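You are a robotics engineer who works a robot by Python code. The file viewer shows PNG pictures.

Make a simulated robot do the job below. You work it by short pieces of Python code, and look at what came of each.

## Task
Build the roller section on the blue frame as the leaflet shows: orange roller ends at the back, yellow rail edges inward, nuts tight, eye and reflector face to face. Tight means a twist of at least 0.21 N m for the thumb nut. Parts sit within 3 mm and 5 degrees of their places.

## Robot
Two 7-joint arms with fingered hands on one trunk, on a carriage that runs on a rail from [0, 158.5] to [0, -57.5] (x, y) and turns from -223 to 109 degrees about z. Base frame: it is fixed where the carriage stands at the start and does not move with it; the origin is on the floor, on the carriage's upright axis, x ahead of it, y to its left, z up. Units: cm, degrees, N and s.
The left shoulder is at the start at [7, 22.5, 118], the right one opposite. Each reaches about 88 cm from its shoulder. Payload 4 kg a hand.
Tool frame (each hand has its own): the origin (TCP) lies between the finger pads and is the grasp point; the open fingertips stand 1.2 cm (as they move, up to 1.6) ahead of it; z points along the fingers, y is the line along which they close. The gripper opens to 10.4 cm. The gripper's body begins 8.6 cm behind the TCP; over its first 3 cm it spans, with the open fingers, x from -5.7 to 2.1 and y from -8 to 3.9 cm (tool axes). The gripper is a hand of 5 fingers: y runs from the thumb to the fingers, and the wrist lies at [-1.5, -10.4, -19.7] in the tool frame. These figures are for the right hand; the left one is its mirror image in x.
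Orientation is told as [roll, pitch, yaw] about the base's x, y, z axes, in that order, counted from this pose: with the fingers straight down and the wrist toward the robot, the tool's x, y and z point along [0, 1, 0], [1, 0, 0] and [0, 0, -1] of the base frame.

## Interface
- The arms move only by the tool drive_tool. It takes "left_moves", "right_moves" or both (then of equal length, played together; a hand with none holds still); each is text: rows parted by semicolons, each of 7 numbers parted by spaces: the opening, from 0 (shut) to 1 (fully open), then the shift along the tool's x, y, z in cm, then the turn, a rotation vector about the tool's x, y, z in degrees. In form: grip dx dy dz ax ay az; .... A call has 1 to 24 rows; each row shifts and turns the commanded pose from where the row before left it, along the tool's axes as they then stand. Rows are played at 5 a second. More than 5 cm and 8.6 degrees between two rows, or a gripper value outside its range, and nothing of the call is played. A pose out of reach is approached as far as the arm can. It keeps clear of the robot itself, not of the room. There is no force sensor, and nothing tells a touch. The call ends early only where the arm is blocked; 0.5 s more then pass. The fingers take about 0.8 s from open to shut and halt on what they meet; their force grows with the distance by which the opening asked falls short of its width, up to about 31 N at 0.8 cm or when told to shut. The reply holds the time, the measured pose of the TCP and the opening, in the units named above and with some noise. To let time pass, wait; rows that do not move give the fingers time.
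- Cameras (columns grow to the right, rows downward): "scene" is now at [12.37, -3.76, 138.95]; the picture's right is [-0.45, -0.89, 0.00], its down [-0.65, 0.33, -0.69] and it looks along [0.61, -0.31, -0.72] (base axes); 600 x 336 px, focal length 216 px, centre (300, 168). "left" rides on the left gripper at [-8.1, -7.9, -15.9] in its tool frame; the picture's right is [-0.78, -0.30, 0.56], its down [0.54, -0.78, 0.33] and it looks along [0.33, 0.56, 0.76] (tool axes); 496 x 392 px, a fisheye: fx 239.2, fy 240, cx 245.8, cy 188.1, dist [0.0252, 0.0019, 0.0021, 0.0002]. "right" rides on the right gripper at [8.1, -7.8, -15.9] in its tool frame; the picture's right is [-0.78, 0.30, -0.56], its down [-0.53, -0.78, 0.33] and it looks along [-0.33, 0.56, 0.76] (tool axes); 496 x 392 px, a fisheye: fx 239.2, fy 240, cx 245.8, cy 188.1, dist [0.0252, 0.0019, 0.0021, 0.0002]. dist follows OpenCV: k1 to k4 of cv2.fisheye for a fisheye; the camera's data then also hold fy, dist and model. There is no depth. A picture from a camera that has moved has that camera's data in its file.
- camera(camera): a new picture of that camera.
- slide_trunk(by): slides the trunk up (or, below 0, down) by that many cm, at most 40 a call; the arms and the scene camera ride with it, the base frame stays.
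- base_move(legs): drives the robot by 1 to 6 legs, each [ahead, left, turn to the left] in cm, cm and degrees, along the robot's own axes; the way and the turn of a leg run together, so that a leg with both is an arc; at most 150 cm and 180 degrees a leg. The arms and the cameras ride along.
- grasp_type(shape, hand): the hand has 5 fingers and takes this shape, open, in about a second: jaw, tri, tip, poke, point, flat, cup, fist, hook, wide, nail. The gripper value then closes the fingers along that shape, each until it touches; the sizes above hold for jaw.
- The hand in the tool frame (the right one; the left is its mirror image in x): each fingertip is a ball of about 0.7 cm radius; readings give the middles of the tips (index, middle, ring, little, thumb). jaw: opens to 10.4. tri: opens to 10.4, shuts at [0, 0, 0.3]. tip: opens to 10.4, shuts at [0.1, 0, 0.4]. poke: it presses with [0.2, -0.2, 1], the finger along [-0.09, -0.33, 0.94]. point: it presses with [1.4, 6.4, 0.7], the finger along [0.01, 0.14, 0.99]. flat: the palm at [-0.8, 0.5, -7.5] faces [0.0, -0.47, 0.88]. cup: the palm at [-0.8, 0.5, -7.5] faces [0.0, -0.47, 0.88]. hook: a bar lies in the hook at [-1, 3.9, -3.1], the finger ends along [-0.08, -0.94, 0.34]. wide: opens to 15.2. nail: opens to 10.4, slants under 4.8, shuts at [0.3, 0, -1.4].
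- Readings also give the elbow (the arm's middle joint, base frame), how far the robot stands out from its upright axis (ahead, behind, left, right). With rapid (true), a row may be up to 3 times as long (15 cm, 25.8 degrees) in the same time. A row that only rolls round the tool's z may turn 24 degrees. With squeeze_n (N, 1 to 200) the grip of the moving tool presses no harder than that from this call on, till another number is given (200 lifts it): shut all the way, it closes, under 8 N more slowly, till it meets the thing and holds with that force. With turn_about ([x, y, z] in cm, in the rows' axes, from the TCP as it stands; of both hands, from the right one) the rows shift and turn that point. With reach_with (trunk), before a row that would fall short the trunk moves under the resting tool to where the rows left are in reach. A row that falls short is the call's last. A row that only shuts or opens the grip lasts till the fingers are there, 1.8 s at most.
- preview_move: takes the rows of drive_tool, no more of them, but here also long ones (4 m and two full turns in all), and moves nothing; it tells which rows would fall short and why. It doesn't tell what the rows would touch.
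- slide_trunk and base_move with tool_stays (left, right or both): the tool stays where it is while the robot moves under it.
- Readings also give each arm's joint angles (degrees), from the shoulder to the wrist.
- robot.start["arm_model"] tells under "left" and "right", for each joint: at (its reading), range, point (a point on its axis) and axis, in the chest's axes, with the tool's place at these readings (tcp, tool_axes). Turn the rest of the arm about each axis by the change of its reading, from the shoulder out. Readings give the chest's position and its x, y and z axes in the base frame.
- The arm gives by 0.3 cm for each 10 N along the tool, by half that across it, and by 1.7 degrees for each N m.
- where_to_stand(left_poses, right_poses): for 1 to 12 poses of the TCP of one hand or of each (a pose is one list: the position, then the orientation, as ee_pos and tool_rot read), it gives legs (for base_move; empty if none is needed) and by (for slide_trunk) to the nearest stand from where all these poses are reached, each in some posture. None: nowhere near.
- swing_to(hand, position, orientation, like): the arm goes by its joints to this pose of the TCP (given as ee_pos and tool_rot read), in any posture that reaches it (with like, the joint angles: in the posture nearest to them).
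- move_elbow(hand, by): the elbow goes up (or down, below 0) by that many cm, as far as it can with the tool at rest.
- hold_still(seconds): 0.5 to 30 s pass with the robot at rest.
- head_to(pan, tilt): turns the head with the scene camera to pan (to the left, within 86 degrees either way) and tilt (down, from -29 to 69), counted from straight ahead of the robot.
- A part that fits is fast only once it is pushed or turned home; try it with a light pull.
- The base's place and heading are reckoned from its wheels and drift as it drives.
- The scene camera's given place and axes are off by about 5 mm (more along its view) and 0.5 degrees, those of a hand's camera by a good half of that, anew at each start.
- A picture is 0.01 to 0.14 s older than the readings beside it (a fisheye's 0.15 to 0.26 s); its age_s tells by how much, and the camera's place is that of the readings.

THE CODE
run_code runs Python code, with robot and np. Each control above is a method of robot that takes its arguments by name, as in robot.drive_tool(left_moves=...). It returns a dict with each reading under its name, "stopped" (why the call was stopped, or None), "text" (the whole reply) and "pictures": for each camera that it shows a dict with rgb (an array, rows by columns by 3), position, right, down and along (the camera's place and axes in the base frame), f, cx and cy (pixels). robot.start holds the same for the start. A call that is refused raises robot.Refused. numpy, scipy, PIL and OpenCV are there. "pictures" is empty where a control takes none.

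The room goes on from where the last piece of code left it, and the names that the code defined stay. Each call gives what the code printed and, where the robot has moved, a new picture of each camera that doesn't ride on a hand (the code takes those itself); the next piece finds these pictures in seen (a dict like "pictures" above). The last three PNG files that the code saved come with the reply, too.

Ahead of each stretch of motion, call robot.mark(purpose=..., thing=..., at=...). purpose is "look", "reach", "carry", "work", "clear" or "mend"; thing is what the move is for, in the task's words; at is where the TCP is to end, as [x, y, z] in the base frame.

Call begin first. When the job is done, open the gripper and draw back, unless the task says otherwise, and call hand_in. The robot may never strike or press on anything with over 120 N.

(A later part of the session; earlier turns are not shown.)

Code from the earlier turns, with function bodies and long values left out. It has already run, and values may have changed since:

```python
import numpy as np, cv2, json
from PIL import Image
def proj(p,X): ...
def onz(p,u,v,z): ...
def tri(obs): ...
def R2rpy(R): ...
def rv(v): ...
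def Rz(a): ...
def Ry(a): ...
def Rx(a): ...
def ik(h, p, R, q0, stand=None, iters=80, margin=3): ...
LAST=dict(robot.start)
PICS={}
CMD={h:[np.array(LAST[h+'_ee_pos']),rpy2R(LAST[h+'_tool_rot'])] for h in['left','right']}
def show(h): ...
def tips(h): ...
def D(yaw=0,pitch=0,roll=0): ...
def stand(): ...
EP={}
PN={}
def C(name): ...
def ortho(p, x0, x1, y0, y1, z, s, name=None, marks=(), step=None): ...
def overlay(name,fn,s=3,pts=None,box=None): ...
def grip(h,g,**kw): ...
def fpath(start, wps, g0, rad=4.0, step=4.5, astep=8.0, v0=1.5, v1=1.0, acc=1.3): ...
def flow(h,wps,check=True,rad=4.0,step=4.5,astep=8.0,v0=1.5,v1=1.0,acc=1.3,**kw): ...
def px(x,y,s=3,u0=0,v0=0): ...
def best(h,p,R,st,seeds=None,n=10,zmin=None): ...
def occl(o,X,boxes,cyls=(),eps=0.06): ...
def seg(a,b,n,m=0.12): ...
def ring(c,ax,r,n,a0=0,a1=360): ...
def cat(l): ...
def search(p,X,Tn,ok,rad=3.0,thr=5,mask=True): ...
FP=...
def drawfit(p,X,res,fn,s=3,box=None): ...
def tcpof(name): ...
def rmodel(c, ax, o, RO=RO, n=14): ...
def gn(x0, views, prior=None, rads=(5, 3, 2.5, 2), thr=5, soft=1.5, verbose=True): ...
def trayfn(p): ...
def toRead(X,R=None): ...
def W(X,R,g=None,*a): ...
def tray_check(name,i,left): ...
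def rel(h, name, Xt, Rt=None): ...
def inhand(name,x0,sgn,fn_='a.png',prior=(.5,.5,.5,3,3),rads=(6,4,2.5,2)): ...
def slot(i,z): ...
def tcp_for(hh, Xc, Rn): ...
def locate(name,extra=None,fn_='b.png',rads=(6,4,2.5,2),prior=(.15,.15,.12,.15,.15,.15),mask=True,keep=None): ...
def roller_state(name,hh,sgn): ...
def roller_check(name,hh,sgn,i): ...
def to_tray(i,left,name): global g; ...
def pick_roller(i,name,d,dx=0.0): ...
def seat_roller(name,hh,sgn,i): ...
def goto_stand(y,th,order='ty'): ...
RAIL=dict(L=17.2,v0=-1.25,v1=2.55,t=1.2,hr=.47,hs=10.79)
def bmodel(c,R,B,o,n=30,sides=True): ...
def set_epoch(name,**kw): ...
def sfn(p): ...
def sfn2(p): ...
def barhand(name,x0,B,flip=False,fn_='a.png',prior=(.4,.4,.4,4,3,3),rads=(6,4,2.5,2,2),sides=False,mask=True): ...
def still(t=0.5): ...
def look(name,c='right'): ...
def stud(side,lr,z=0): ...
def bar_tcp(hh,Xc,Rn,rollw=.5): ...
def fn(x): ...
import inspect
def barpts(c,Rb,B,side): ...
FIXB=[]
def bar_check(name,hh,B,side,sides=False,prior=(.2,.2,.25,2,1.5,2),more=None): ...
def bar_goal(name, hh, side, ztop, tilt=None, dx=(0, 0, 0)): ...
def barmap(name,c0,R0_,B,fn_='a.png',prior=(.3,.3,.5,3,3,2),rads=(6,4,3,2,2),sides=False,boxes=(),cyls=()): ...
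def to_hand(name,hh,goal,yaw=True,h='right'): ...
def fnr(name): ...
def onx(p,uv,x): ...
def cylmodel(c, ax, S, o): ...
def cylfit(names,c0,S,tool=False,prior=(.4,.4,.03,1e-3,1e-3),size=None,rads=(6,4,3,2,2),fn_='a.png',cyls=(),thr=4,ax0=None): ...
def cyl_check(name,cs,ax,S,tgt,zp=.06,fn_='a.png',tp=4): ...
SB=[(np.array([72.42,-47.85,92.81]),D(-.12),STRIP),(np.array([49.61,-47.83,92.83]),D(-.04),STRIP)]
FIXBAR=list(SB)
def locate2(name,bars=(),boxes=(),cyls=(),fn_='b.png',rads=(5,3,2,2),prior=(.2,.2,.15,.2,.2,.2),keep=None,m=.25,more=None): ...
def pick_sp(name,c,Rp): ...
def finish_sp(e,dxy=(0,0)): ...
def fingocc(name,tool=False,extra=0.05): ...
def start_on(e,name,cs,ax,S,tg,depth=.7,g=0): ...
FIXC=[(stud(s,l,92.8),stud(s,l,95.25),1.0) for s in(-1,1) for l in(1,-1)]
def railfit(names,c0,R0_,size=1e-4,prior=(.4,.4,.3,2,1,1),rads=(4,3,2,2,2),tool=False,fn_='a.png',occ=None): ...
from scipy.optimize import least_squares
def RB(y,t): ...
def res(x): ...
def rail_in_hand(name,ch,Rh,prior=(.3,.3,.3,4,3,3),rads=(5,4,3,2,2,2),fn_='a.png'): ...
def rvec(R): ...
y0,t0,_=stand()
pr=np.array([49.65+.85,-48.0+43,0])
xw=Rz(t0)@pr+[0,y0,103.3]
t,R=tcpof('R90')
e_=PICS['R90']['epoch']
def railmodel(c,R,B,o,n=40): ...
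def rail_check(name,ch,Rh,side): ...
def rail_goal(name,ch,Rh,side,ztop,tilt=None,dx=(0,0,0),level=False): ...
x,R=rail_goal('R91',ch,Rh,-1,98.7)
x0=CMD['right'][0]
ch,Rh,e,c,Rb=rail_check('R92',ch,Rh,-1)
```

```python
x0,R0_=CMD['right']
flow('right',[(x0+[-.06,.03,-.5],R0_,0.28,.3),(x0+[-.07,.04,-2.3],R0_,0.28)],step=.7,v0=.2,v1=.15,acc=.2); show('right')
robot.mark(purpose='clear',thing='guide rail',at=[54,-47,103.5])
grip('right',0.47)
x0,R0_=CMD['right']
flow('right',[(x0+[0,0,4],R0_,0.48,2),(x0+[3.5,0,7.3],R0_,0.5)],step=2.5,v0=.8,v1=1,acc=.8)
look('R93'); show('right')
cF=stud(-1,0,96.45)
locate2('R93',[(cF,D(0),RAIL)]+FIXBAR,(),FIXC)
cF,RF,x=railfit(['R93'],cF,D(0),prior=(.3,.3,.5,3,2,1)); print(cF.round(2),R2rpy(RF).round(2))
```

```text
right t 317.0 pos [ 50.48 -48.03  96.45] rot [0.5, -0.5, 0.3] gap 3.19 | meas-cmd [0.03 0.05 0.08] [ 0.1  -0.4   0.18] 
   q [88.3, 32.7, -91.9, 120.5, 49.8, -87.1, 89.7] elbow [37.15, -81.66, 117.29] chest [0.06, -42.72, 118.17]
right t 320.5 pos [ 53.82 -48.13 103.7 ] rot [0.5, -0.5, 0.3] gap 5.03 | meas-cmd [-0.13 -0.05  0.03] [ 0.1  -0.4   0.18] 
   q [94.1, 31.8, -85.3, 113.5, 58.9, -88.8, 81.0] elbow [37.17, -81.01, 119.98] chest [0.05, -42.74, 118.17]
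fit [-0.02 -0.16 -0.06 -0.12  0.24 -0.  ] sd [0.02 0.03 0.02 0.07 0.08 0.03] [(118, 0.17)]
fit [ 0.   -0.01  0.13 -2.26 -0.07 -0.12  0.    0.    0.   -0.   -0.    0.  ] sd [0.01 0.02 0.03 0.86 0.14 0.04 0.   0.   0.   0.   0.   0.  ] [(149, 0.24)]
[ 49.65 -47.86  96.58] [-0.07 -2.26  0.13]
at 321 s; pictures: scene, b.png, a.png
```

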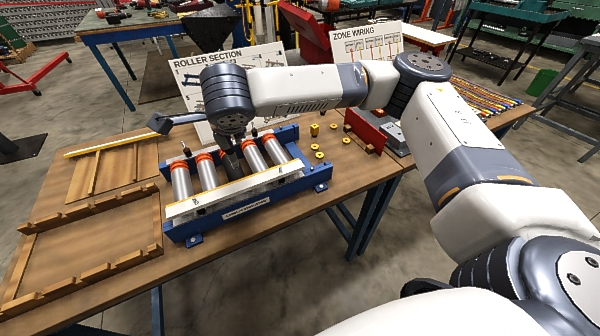

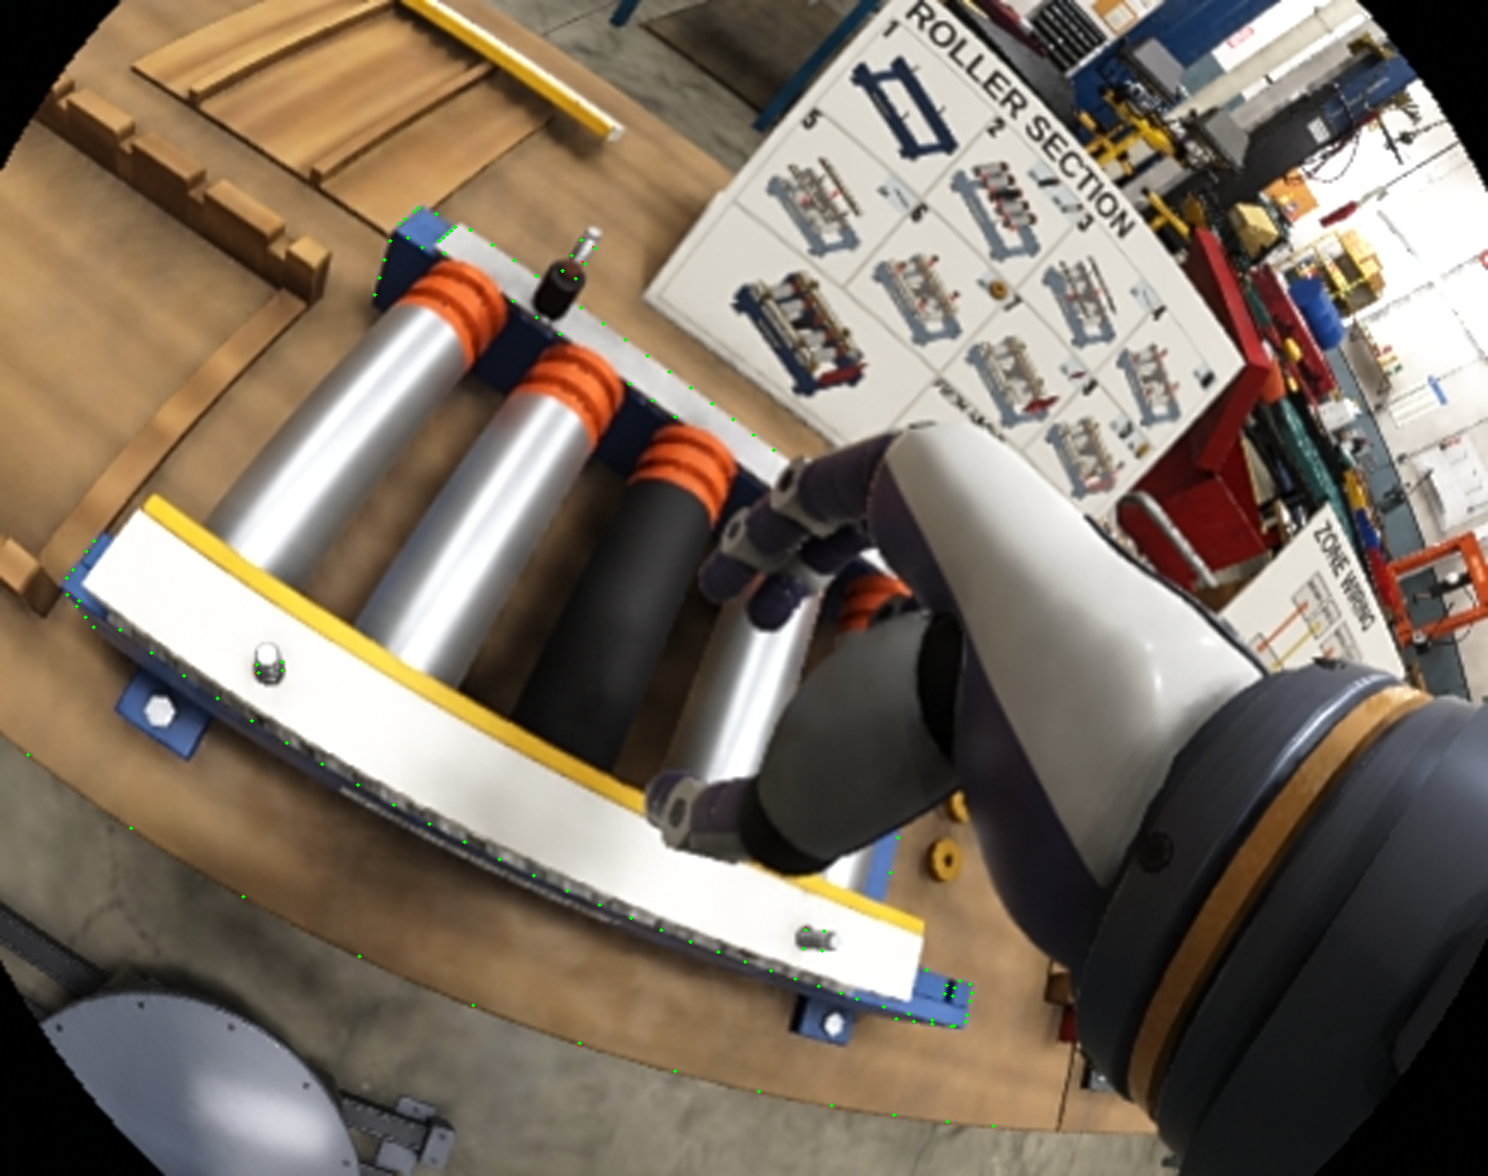

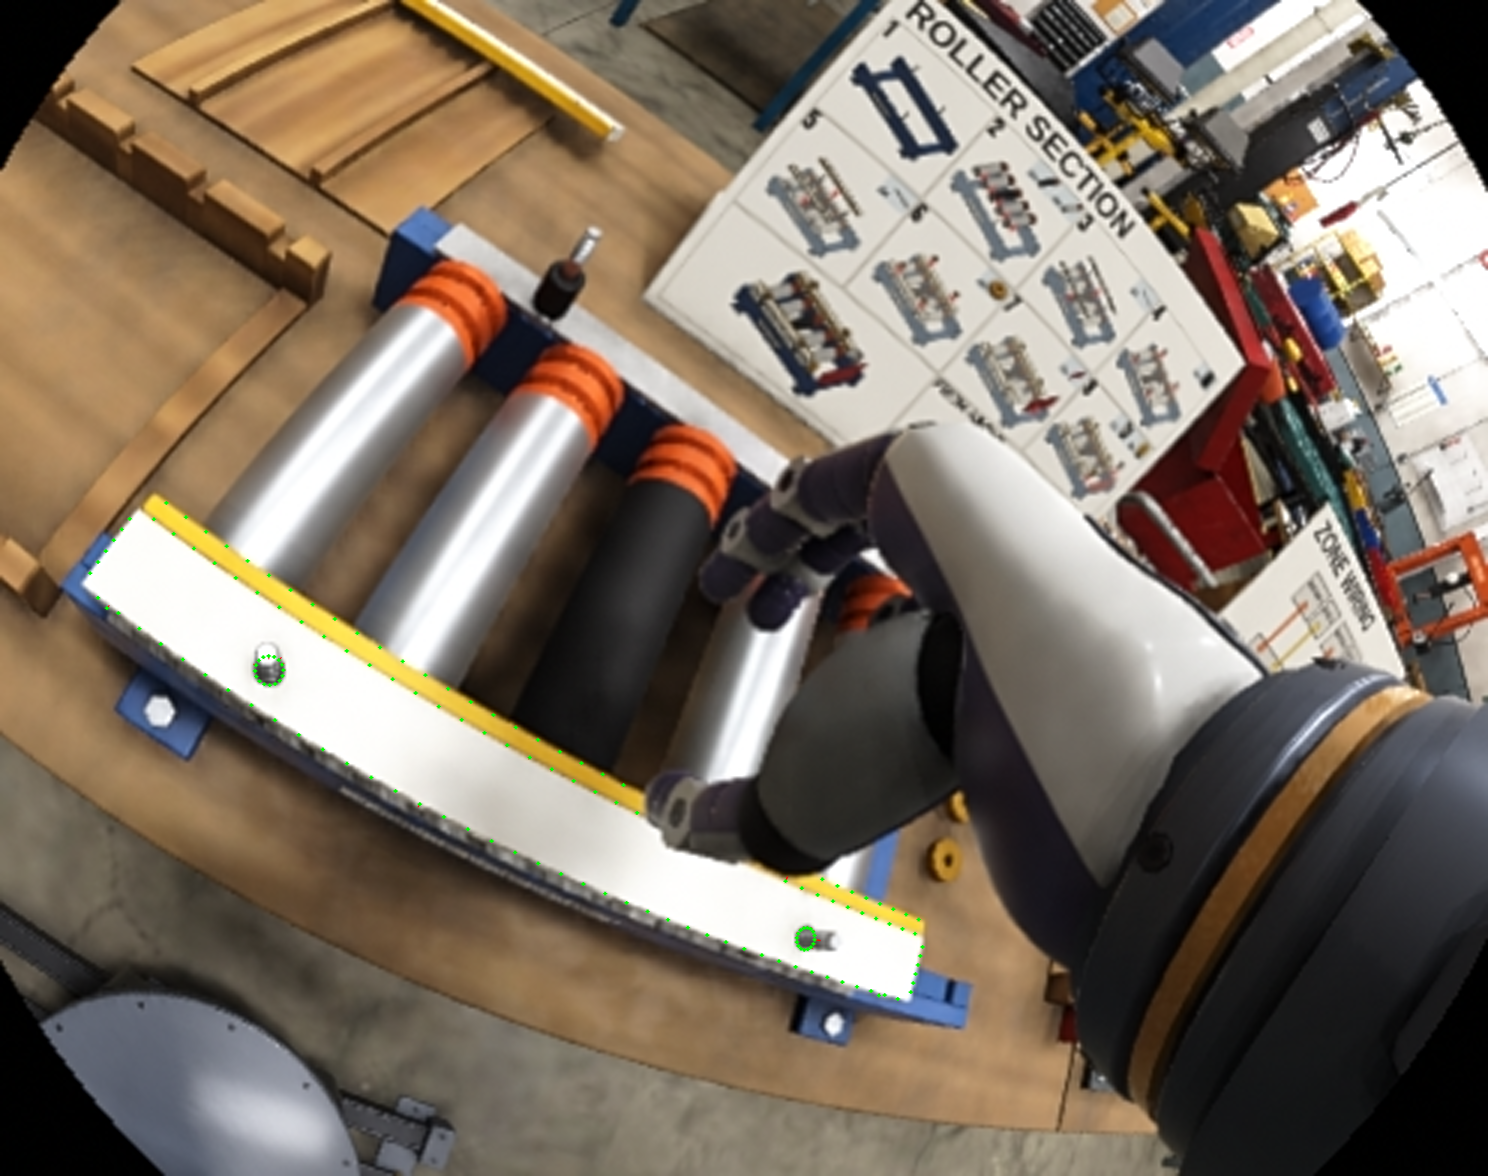

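```python
FIXBAR=list(SB)+[(np.array([49.65,-47.86,96.53]),D(.1),RAIL)]
L_,v0,v1,t_=RAIL['L'],RAIL['v0'],RAIL['v1'],RAIL['t']
def poseB(x):
    R=RB(x[2],x[3]); return np.array([x[0],x[1],x[4]])-R@[0,v0,t_],R
def fitB(names,x0,prior=(1,1,2,5,.05),rads=(6,4,3,2,2),fn_='a.png'):
    B=dict(RAIL,nb=40)
    def mk(n):
        p=C(n); return (p,lambda x:railmodel(*poseB(x),B,p['position']),True)
    x,out=gn(x0,[mk(n) for n in names],prior=prior,rads=rads)
    if fn_: drawfit(*out[0],fn_,6,(110,50,330,230))
    return x
obs=[('R88',(412,212),[-L_,v1,0]),('R88',(398,240),[-L_,v1,t_]),('R88',(461,201),[-L_,v0,0]),('R88',(577,308),[-10.79,0,0]),('R89',(577,298),[-10.79,0,0]),
('R87',(352,123),[10.79,0,0]),('R87',(429,176),[L_,v0,0]),('R87',(394,191),[L_,v1,t_])]
def res(x):
    c,R=poseB(np.r_[x,84.75]); return np.concatenate([proj(C(n),c+R@np.array(P))-px(*uv) for n,uv,P in obs])
s=least_squares(res,[101.5,-13.5,-2,30]); print(s.x.round(2),res(s.x).round(1))
xB=fitB(['R88','R89'],np.r_[s.x,84.75],rads=(3,2,2,2)); cB,RB_=poseB(xB)
for v in(v0,v1):
    for w in(0,t_): print(v,w,[(cB+RB_@[u,v,w]).round(2).tolist() for u in(-6,0,6)])
ortho(C('R88'),90,106,-16,6,86.7,50,'b.png'); ortho(C('R87'),90,106,-33,-10,86.7,50,'c.png');
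```

```text
[102.13 -13.67  -4.57  23.55] [-0.5 -1.2 -1.2 -1.4 -0.6 -0.6 -0.7 -0.  -0.3 -1.   2.1  3.1  2.   2.1  1.6  3.8]
fit [102.37 -13.75  -3.94  21.61  84.71] sd [0.05 0.02 0.09 0.24 0.04] [(94, 0.61), (95, 0.45)]
-1.2 0 [[103.23, -7.79, 85.83], [102.81, -13.78, 85.83], [102.4, -19.76, 85.83]]
-1.2 1.2 [[102.78, -7.76, 84.71], [102.37, -13.75, 84.71], [101.96, -19.73, 84.71]]
2.52 0 [[99.78, -7.55, 87.2], [99.36, -13.54, 87.2], [98.95, -19.53, 87.2]]
2.52 1.2 [[99.33, -7.52, 86.08], [98.92, -13.51, 86.08], [98.51, -19.5, 86.08]]
at 321 s; pictures: a.png, b.png, c.png
```

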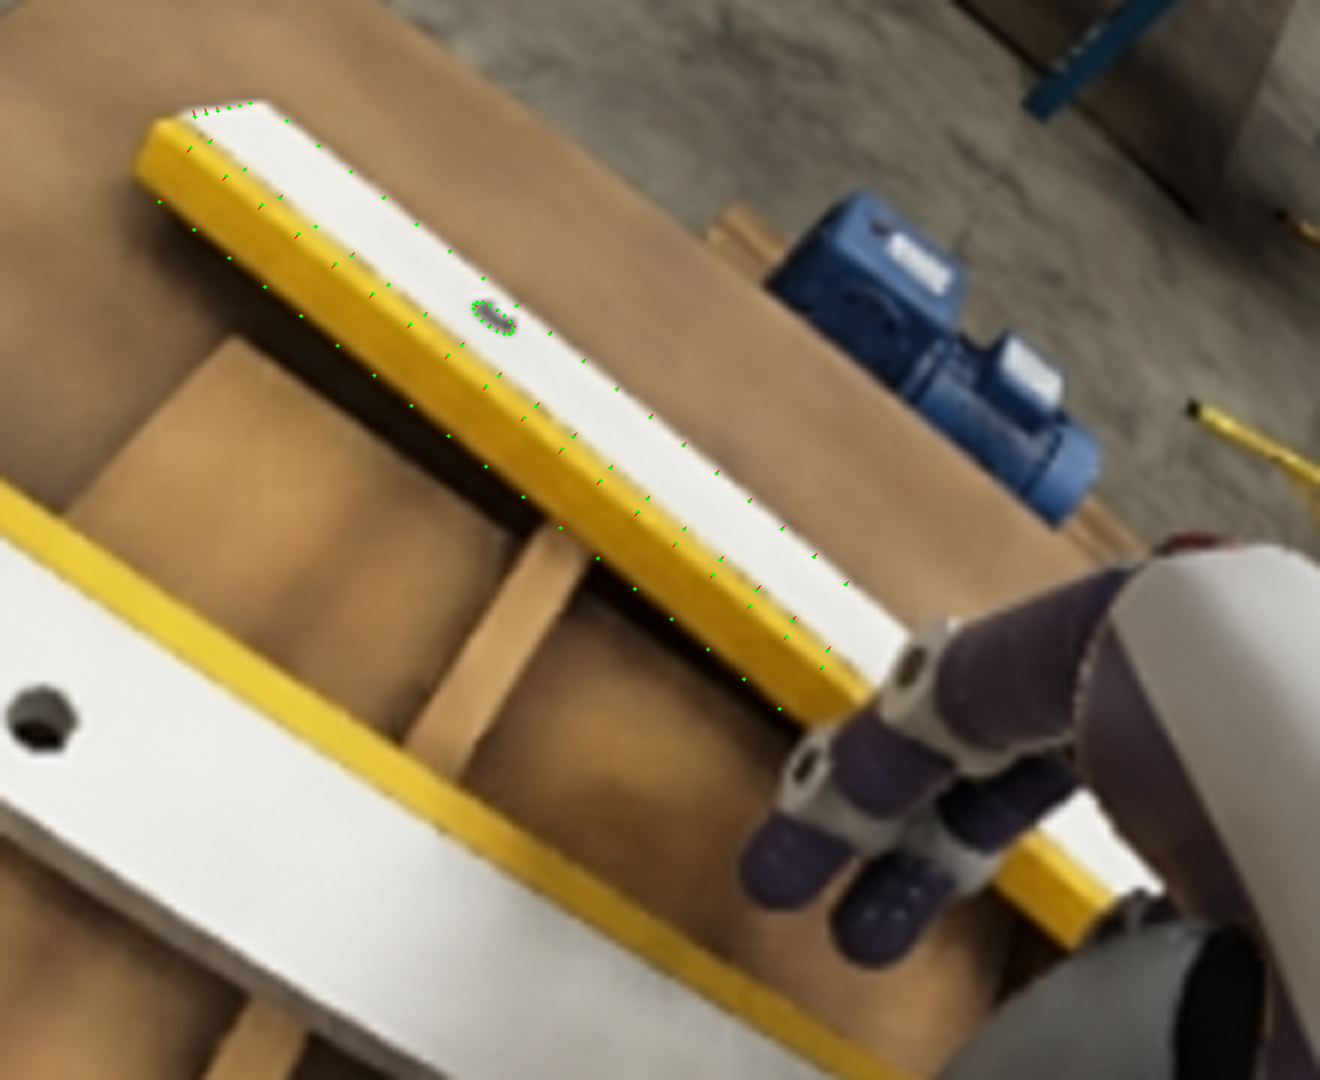

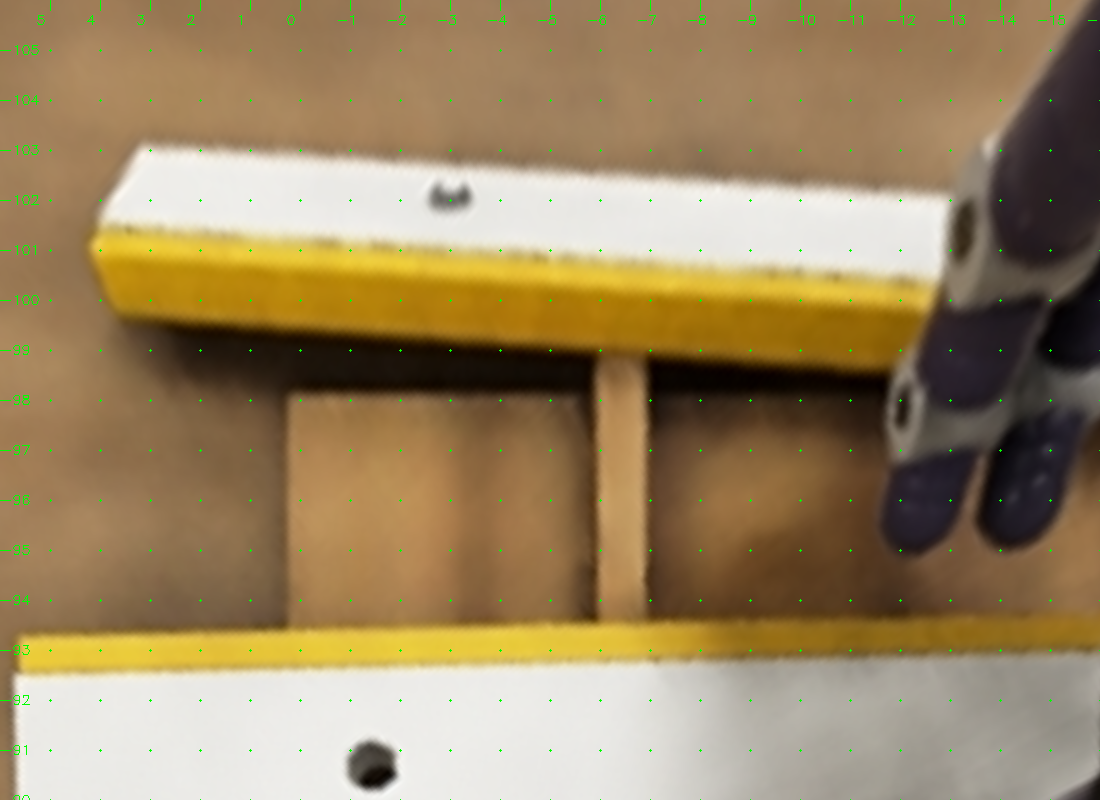

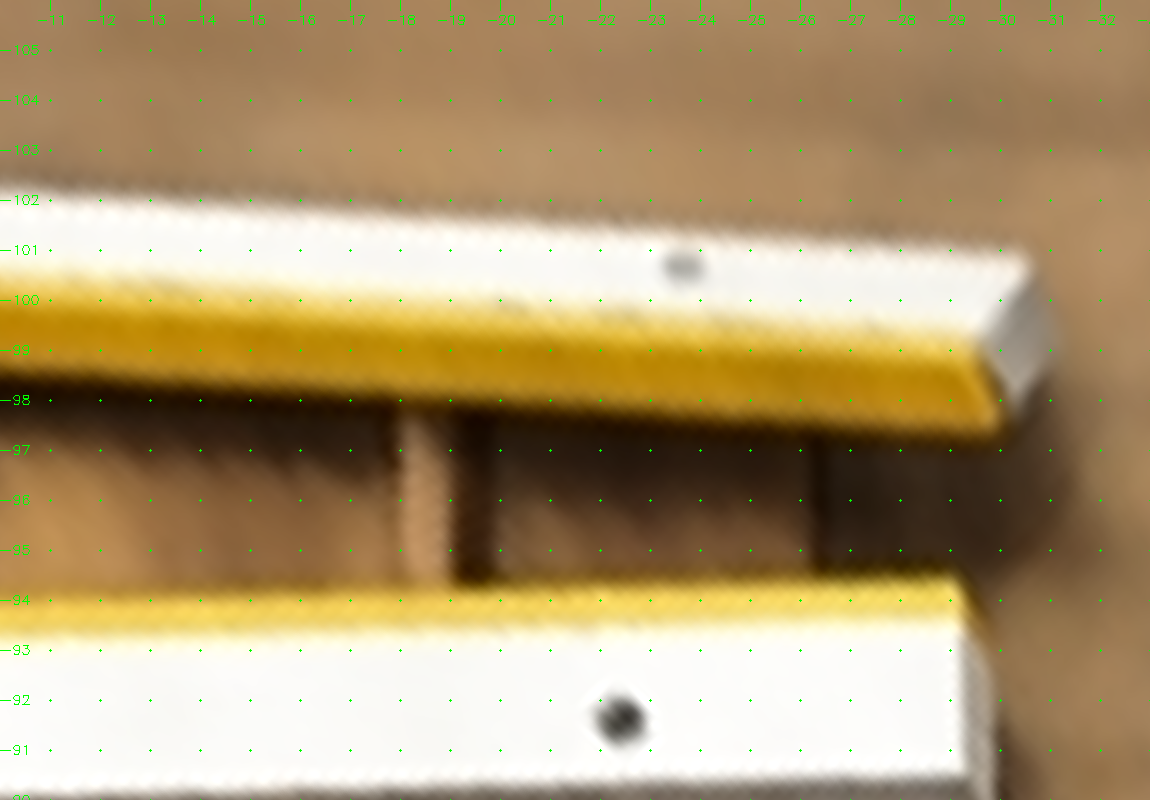

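```python
def poseB(x):
    R=Rz(x[2])@Rx(x[5])@Ry(x[3])@D(180); return np.array([x[0],x[1],x[4]])-R@[0,v0,t_],R
def res(x):
    c,R=poseB(x); return np.concatenate([proj(C(n),c+R@np.array(P))-px(*uv) for n,uv,P in obs])
s=least_squares(res,[101.5,-13.5,-4,28,85.5,-2]); print(s.x.round(2),res(s.x).round(1))
xB=fitB(['R88','R89','R87','R67'],s.x,prior=(1,1,2,5,.5,2),rads=(3,2,2,2)); cB,RB_=poseB(xB)
for v in(v0,v1):
    for w in(0,t_): print(v,w,[(cB+RB_@[u,v,w]).round(2).tolist() for u in(-17.4,-7,0,5,17.4)])
print(onz(C('R88'),*px(447,319),85.0),onz(C('R88'),*px(25,912),85.0),onz(C('R88'),*px(285,1078),86.7),onz(C('R88'),*px(251,1058),86.7))
print(tri([(C('R88'),px(447,319)),(C('R67'),px(539,206))]) if False else '')
```

```text
[101.63 -13.8   -6.65  23.33  85.38  -2.8 ] [-0.3 -0.4 -0.7 -0.5  0.7  1.  -0.2  0.4  0.2 -0.6  0.4  0.5  0.9 -0.8 -0.7  0.6]
fit [101.38 -13.84  -6.46  22.24  85.7   -2.64] sd [0.03 0.02 0.11 0.15 0.03 0.09] [(91, 0.56), (95, 0.62), (140, 0.17), (112, 0.44)]
-1.2 0 [[103.8, 3.43, 86.01], [102.63, -6.89, 86.49], [101.84, -13.84, 86.81], [101.28, -18.8, 87.04], [99.89, -31.11, 87.61]]
-1.2 1.2 [[103.34, 3.43, 84.9], [102.17, -6.89, 85.38], [101.38, -13.84, 85.7], [100.82, -18.8, 85.93], [99.43, -31.11, 86.5]]
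2.52 0 [[100.38, 3.88, 87.41], [99.21, -6.44, 87.89], [98.43, -13.39, 88.21], [97.87, -18.35, 88.44], [96.47, -30.66, 89.02]]
2.52 1.2 [[99.93, 3.88, 86.3], [98.76, -6.44, 86.78], [97.97, -13.39, 87.1], [97.41, -18.35, 87.33], [96.01, -30.66, 87.91]]
[99.44867334  0.63007639 85.        ] [76.94908989  0.6288154  85.        ] [77.12032627 -6.94284349 86.7       ] [77.21251198 -6.02391775 86.7       ]
at 321 s; pictures: a.png
```

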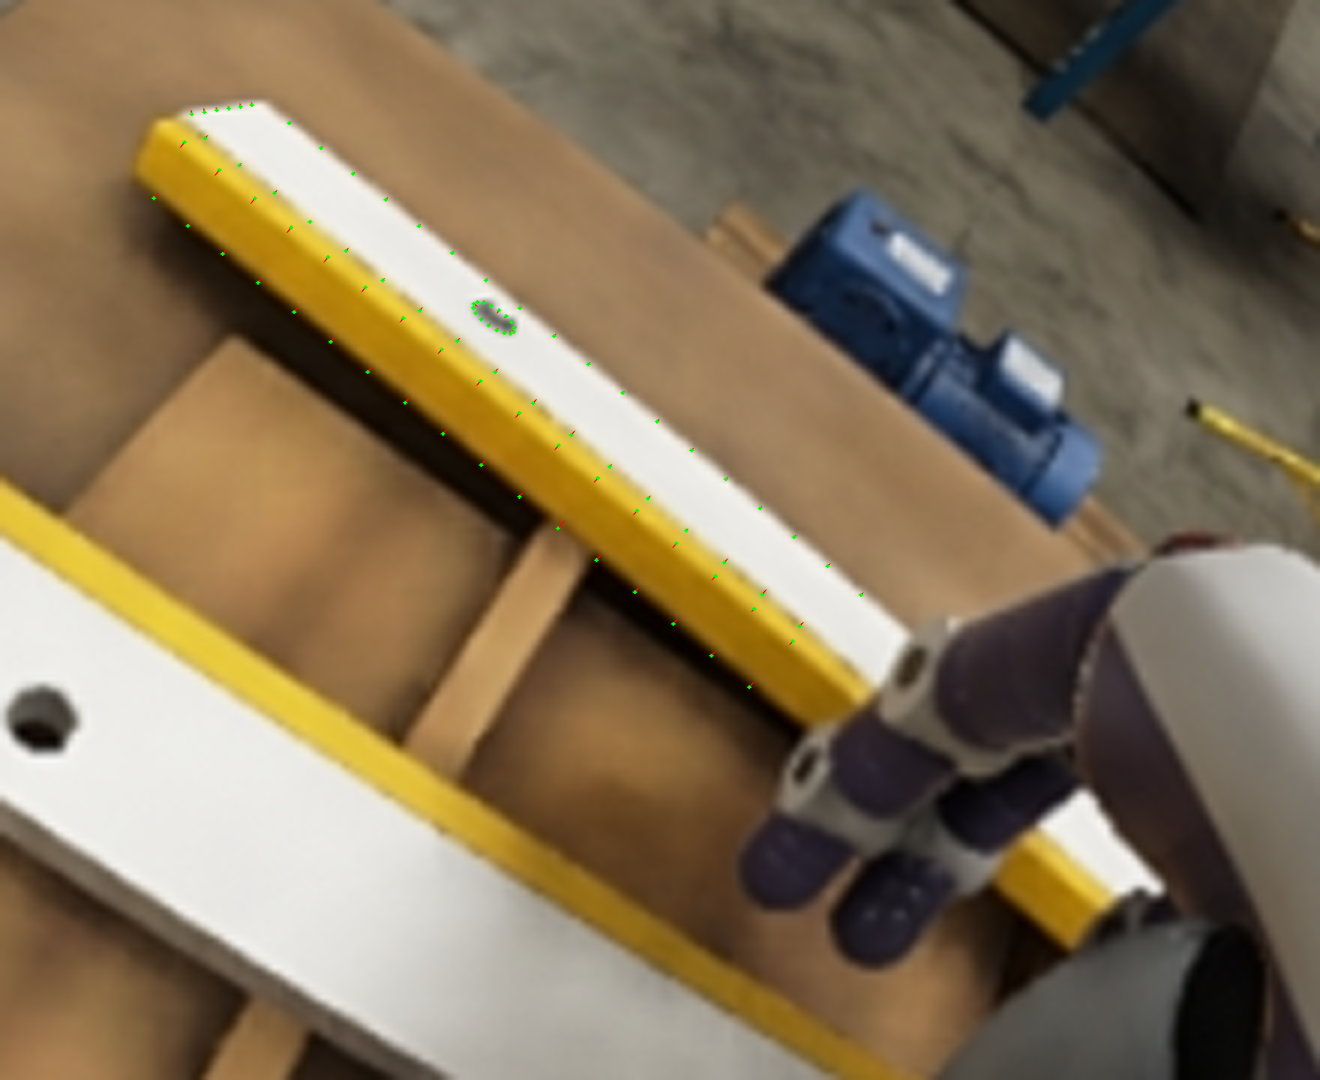

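```python
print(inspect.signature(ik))
def track(wps,st,q0,start,n=12):
    q=np.array(q0,float); out=[]
    for p,R,g in fpath(start,wps,.5)[::2]:
        q,e=ik('right',p,R,q,st,30); out.append((int(q[1]),int(q[3]),round(float(e),2)))
    return out
for st in[(-14,55,118.2),(-12,55,118.2),(-12,58,118.2),(-16,58,118.2)]:
    o=[]
    for p,R in(([96,-13.1,88.6],D(-6.5)),([96.3,-13.4,87.6],D(-6)),([97,-13.4,87.6],D(-3)),([95,-13.4,100],D(-3))):
        b=best('right',np.array(p),R,st); o.append('--' if b is None else '%d(q2 %d,q4 %d)'%(b[0],b[1][1],b[1][3]))
    s0=(Rz(st[1])@[53.8,-5.4,0]+[0,st[0],103.7],D(st[1]))
    print(st,o,track([([72,18,103],D(28),.5,15),([94,-11.5,97],D(-4),.5,5),([96,-13.1,90],D(-6.5),.5)],st,LAST['right_joint angles'],s0))
```

```text
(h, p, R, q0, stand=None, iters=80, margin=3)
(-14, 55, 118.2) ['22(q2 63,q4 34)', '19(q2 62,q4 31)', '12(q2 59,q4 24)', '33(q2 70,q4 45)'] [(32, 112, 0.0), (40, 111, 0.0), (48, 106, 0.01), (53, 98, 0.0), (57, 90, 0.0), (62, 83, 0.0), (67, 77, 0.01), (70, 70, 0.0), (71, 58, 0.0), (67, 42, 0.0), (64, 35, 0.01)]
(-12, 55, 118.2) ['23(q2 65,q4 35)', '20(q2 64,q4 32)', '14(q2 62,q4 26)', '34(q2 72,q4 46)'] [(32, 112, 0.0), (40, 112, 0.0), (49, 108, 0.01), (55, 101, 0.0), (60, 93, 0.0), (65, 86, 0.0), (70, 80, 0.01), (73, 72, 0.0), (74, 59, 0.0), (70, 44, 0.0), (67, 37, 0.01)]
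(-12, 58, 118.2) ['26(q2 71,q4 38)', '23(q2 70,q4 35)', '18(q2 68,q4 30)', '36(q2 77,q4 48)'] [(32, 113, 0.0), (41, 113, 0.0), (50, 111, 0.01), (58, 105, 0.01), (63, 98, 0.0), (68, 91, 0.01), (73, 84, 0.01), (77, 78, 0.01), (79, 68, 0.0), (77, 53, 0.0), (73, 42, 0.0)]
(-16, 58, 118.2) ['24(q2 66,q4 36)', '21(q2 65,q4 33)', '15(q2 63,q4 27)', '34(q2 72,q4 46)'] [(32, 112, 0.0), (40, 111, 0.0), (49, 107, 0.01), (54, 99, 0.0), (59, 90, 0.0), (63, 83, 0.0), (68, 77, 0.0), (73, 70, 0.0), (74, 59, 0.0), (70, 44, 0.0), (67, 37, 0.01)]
at 321 s; pictures: none, as the robot has not moved
```

```python
robot.mark(purpose='reach',thing='guide rail',at=[96.0,-13.1,88.8])
goto_stand(-14,57,'yt'); show('right')
flow('right',[W([72,18,103],D(28),.48,15),W([94,-11.5,97],D(-4),.48,5),W([95.95,-13.1,90.6],D(-6.5),.48)],v0=1.5,v1=.6,acc=1.0)
look('R94'); show('right'); print(LAST['right_fingertips'])
xB2=fitB(['R94'],xB,prior=(.5,.5,1,3,.15,.5),rads=(6,4,3,2,2),fn_=None); cB,RB_=poseB(xB2)
B=dict(RAIL,nb=40); p=C('R94'); X,Tn,v=railmodel(cB,RB_,B,p['position']); drawfit(p,X,search(p,X,Tn,v,2),'a.png')
for v in(v0,v1):
    for w in(0,t_): print(v,w,[(cB+RB_@[u,v,w]).round(2).tolist() for u in(-17.4,-7,0,5,17.4)])
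print(tips('right').round(2))
```

```text
base [-0.11, -13.62, 58.2] [-0.04, -13.75, 118.21] 58.12
right t 324.9 pos [ 33.38  28.87 103.73] rot [0.3, -0.5, 58.1] gap 5.03 | meas-cmd [0. 0. 0.] [0. 0. 0.] 
   q [94.1, 31.7, -85.4, 113.3, 58.9, -88.8, 81.0] elbow [52.15, -2.99, 120.43] chest [-0.04, -13.75, 118.21]
right t 330.3 pos [ 95.67 -13.52  90.61] rot [-0.1, 0.1, -6.3] gap 4.97 | meas-cmd [-0.25 -0.21  0.01] [-0.09  0.11  0.23] 
   q [75.6, 71.9, -86.0, 41.0, 69.5, -50.9, 43.7] elbow [55.97, -25.94, 115.5] chest [-0.01, -13.68, 118.49]
[[0.91, 3.16, 0.25], [-0.89, 3.2, 0.4], [-2.49, -0.74, -5.54], [-3.72, -0.81, -6.11], [-0.02, -3.28, 0.26]]
fit [101.46 -13.54  -6.41  22.57  85.58  -2.66] sd [0.07 0.02 0.21 0.35 0.1  0.32] [(100, 0.28)]
-1.2 0 [[103.86, 3.73, 85.88], [102.71, -6.59, 86.37], [101.92, -13.54, 86.69], [101.37, -18.5, 86.92], [99.99, -30.81, 87.5]]
-1.2 1.2 [[103.4, 3.73, 84.78], [102.24, -6.59, 85.26], [101.46, -13.54, 85.58], [100.9, -18.5, 85.81], [99.52, -30.81, 86.39]]
2.52 0 [[100.46, 4.18, 87.31], [99.3, -6.14, 87.79], [98.52, -13.09, 88.12], [97.96, -18.05, 88.35], [96.58, -30.36, 88.92]]
2.52 1.2 [[99.99, 4.18, 86.2], [98.84, -6.14, 86.69], [98.06, -13.09, 87.01], [97.5, -18.05, 87.24], [96.12, -30.36, 87.82]]
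[[ 98.91 -12.96  90.35]
 [ 98.75 -14.76  90.21]
 [ 94.67 -15.91  96.16]
 [ 94.47 -17.12  96.73]
 [ 92.41 -13.18  90.36]]
at 330 s; pictures: scene, a.png
```

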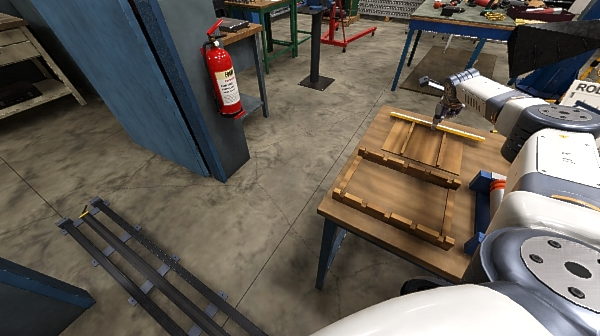

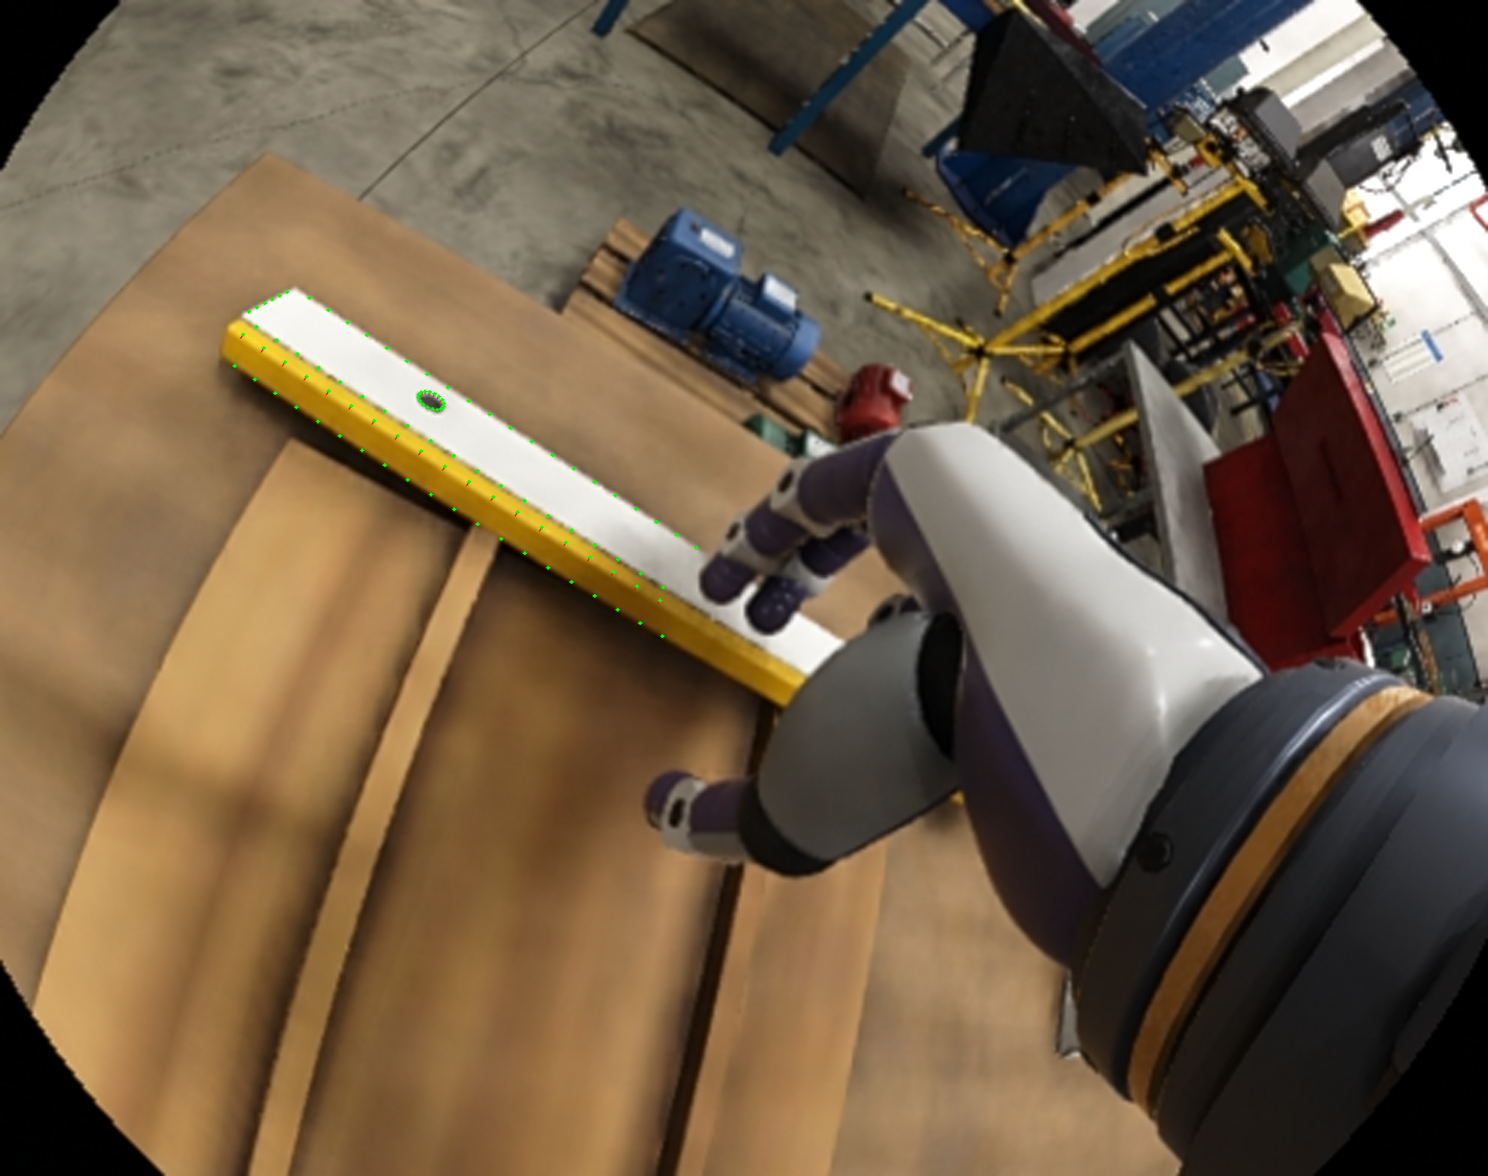

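```python
robot.mark(purpose='work',thing='guide rail',at=[92.0,-12.6,88.6])
x0,R0_=CMD['right']
flow('right',[(x0+[.25,.7,-1.0],R0_,.48,.3),(x0+[.25,.7,-1.7],R0_,.48,.2),(x0+[-.35,.75,-2.0],R0_,.48,.2),(x0+[-.8,.8,-2.0],R0_,.48)],step=.4,v0=.3,v1=.15,acc=.15)
look('R95'); show('right'); print(tips('right')[[0,1,4]].round(2),LAST['right_fingertips'])
Image.fromarray(cv2.resize(PICS['R95']['rgb'],None,fx=3,fy=3,interpolation=cv2.INTER_CUBIC)).save('a.png')
ortho(C('R95'),90,106,-16,6,87.9,50,'b.png');
```

```text
right t 333.0 pos [ 95.26 -12.57  89.04] rot [0.2, -0.7, -6.3] gap 5.03 | meas-cmd [ 0.14 -0.06  0.44] [ 0.12 -0.72  0.23] 
   q [73.3, 71.4, -86.1, 42.6, 67.8, -49.1, 47.6] elbow [56.19, -25.94, 115.06] chest [-0.15, -13.81, 118.6]
[[ 98.44 -12.03  88.81]
 [ 98.43 -13.81  88.78]
 [ 92.   -12.23  88.74]] [[0.88, 3.1, 0.27], [-0.89, 3.28, 0.3], [-2.49, -0.74, -5.54], [-3.72, -0.81, -6.11], [-0.02, -3.28, 0.26]]
at 333 s; pictures: scene, a.png, b.png
```

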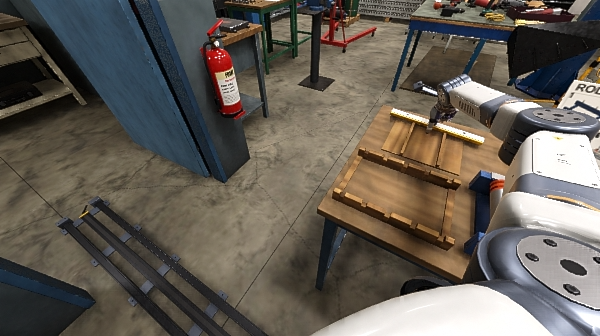

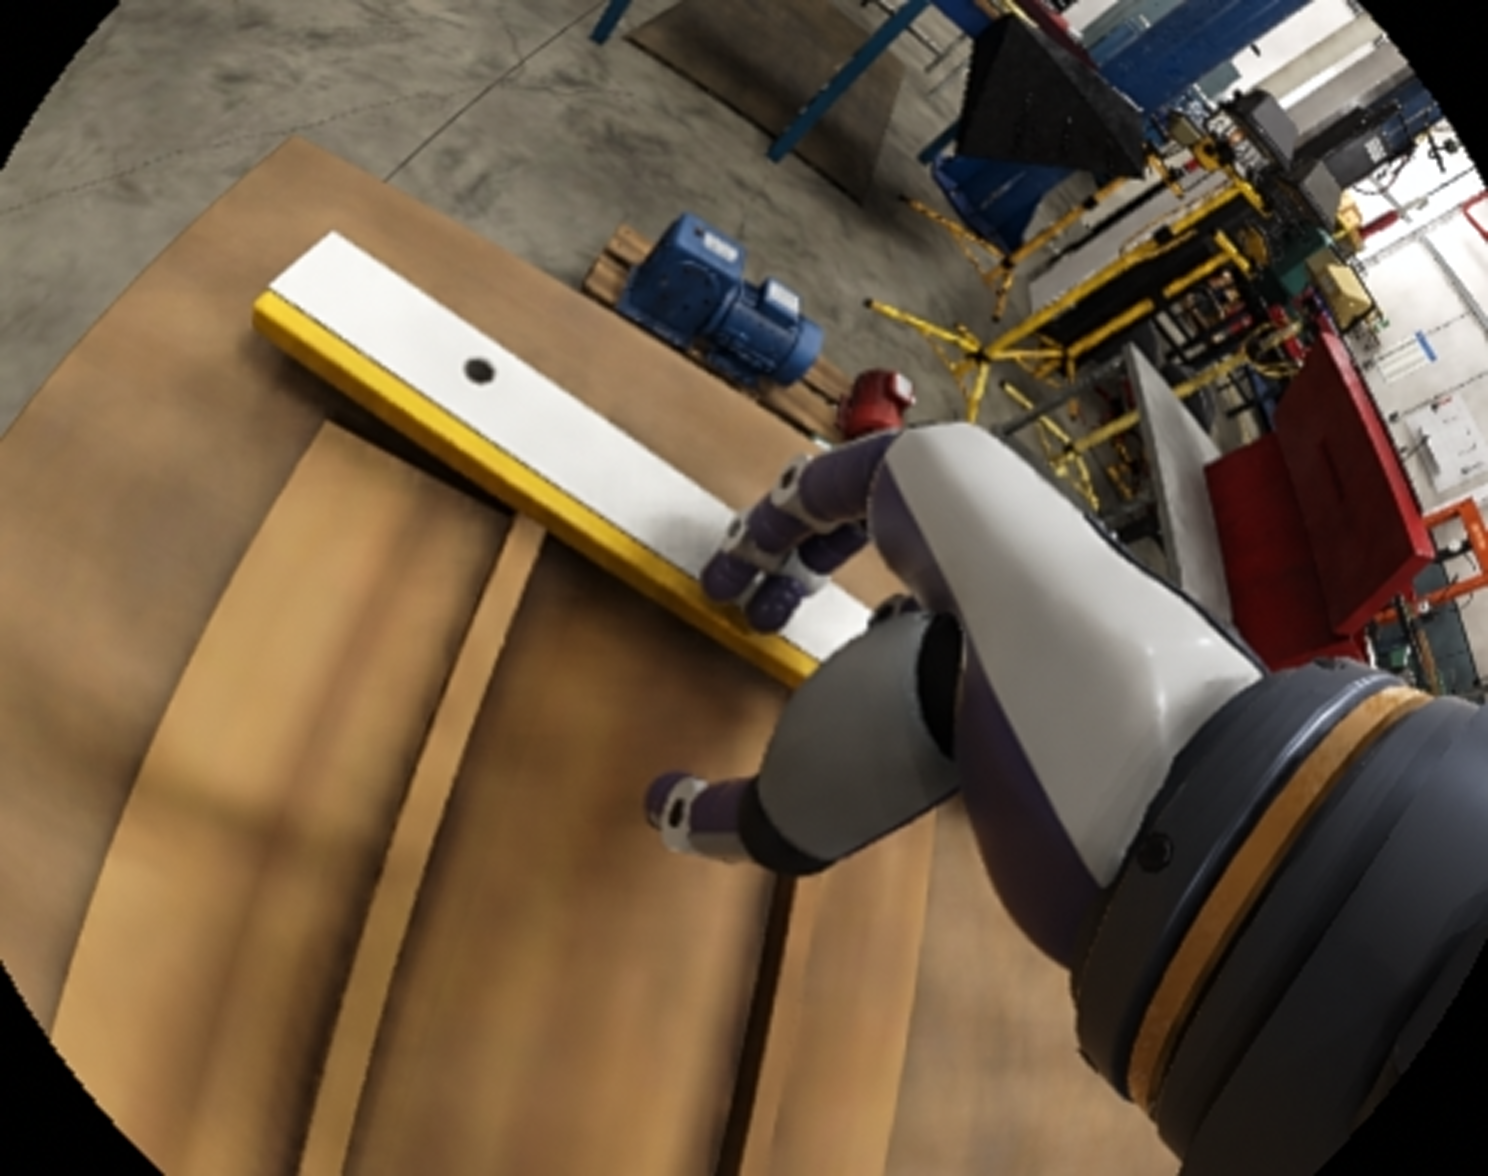

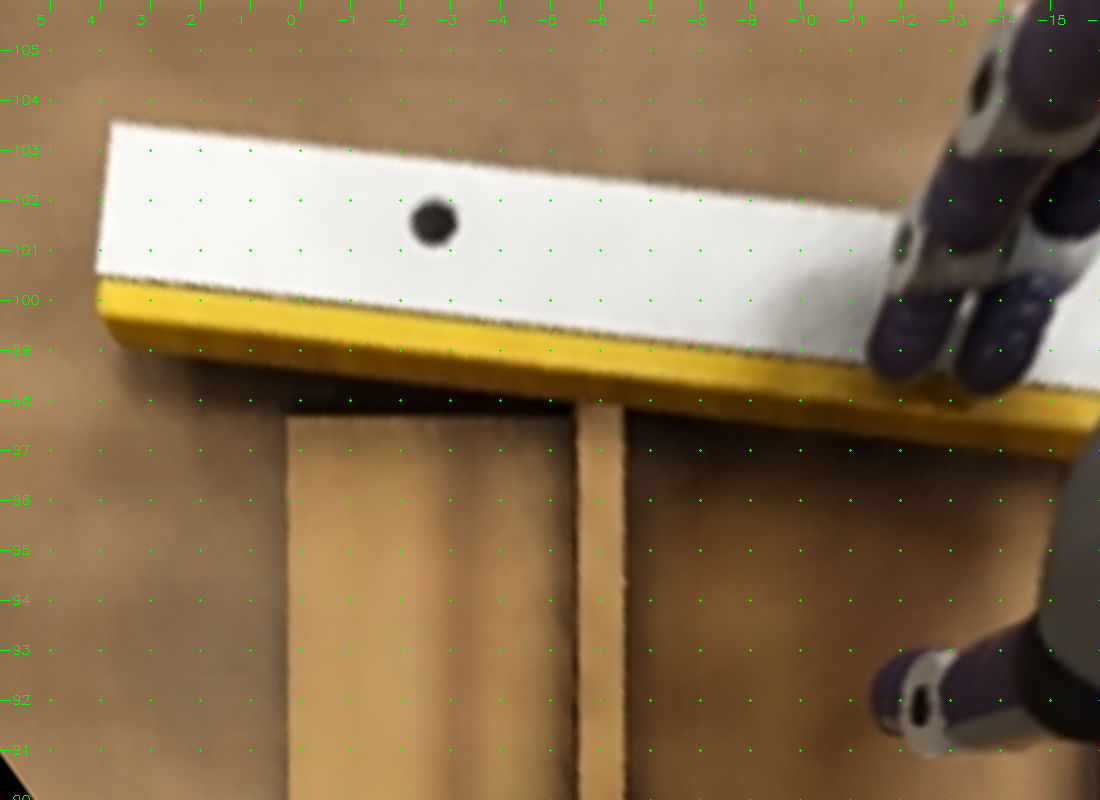

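```python
def flatB(name,c0,yaw,fn_='a.png',rads=(6,4,3,2,2)):
    c,R,x=railfit([name],c0,D(180+yaw),prior=(.6,.4,.1,2,.5,2),rads=rads,fn_=fn_); t,Rt=tcpof(name)
    print('rail',c.round(2),'yaw',round(R2rpy(R)[2]%360-180,1),'tilt',round(float(np.degrees(np.arcsin(R[0,2]))),1),'in tool',(Rt.T@(c-t)).round(2)); return c,R
cB,RB_=flatB('R95',[100.4,-13.4,87.9],-6.6,None)
x0,R0_=CMD['right']
flow('right',[(x0+[-.7,.05,0],R0_,.48)],step=.25,v0=.15,v1=.15,acc=.1)
look('R96'); show('right')
cB,RB_=flatB('R96',cB+[-.35,0,0],-6.6,rads=(8,6,4,3,2,2))
```

```text
fit [-0.09  0.01  0.    1.3   0.08  0.16  0.   -0.    0.   -0.   -0.   -0.  ] sd [0.07 0.02 0.08 0.47 0.28 0.23 0.   0.   0.   0.   0.   0.  ] [(75, 0.42)]
rail [100.31 -13.39  87.9 ] yaw -6.8 tilt 1.3 in tool [-0.58  5.1   1.27]
right t 334.6 pos [ 94.55 -12.44  89.13] rot [-0.2, -0.8, -6.4] gap 5.02 | meas-cmd [0.13 0.02 0.53] [-0.29 -0.77  0.13] 
   q [73.3, 73.0, -86.3, 46.1, 66.3, -49.9, 50.2] elbow [55.82, -26.81, 115.25] chest [-0.17, -13.83, 118.6]
fit [ 0.15 -0.06  0.01  1.77  0.06  0.24 -0.   -0.    0.   -0.   -0.   -0.  ] sd [0.07 0.02 0.08 0.46 0.28 0.24 0.   0.   0.   0.   0.   0.  ] [(75, 0.24)]
rail [100.12 -13.44  87.91] yaw -6.8 tilt 1.8 in tool [-0.6   5.58  1.31]
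at 335 s; pictures: scene, a.png
```

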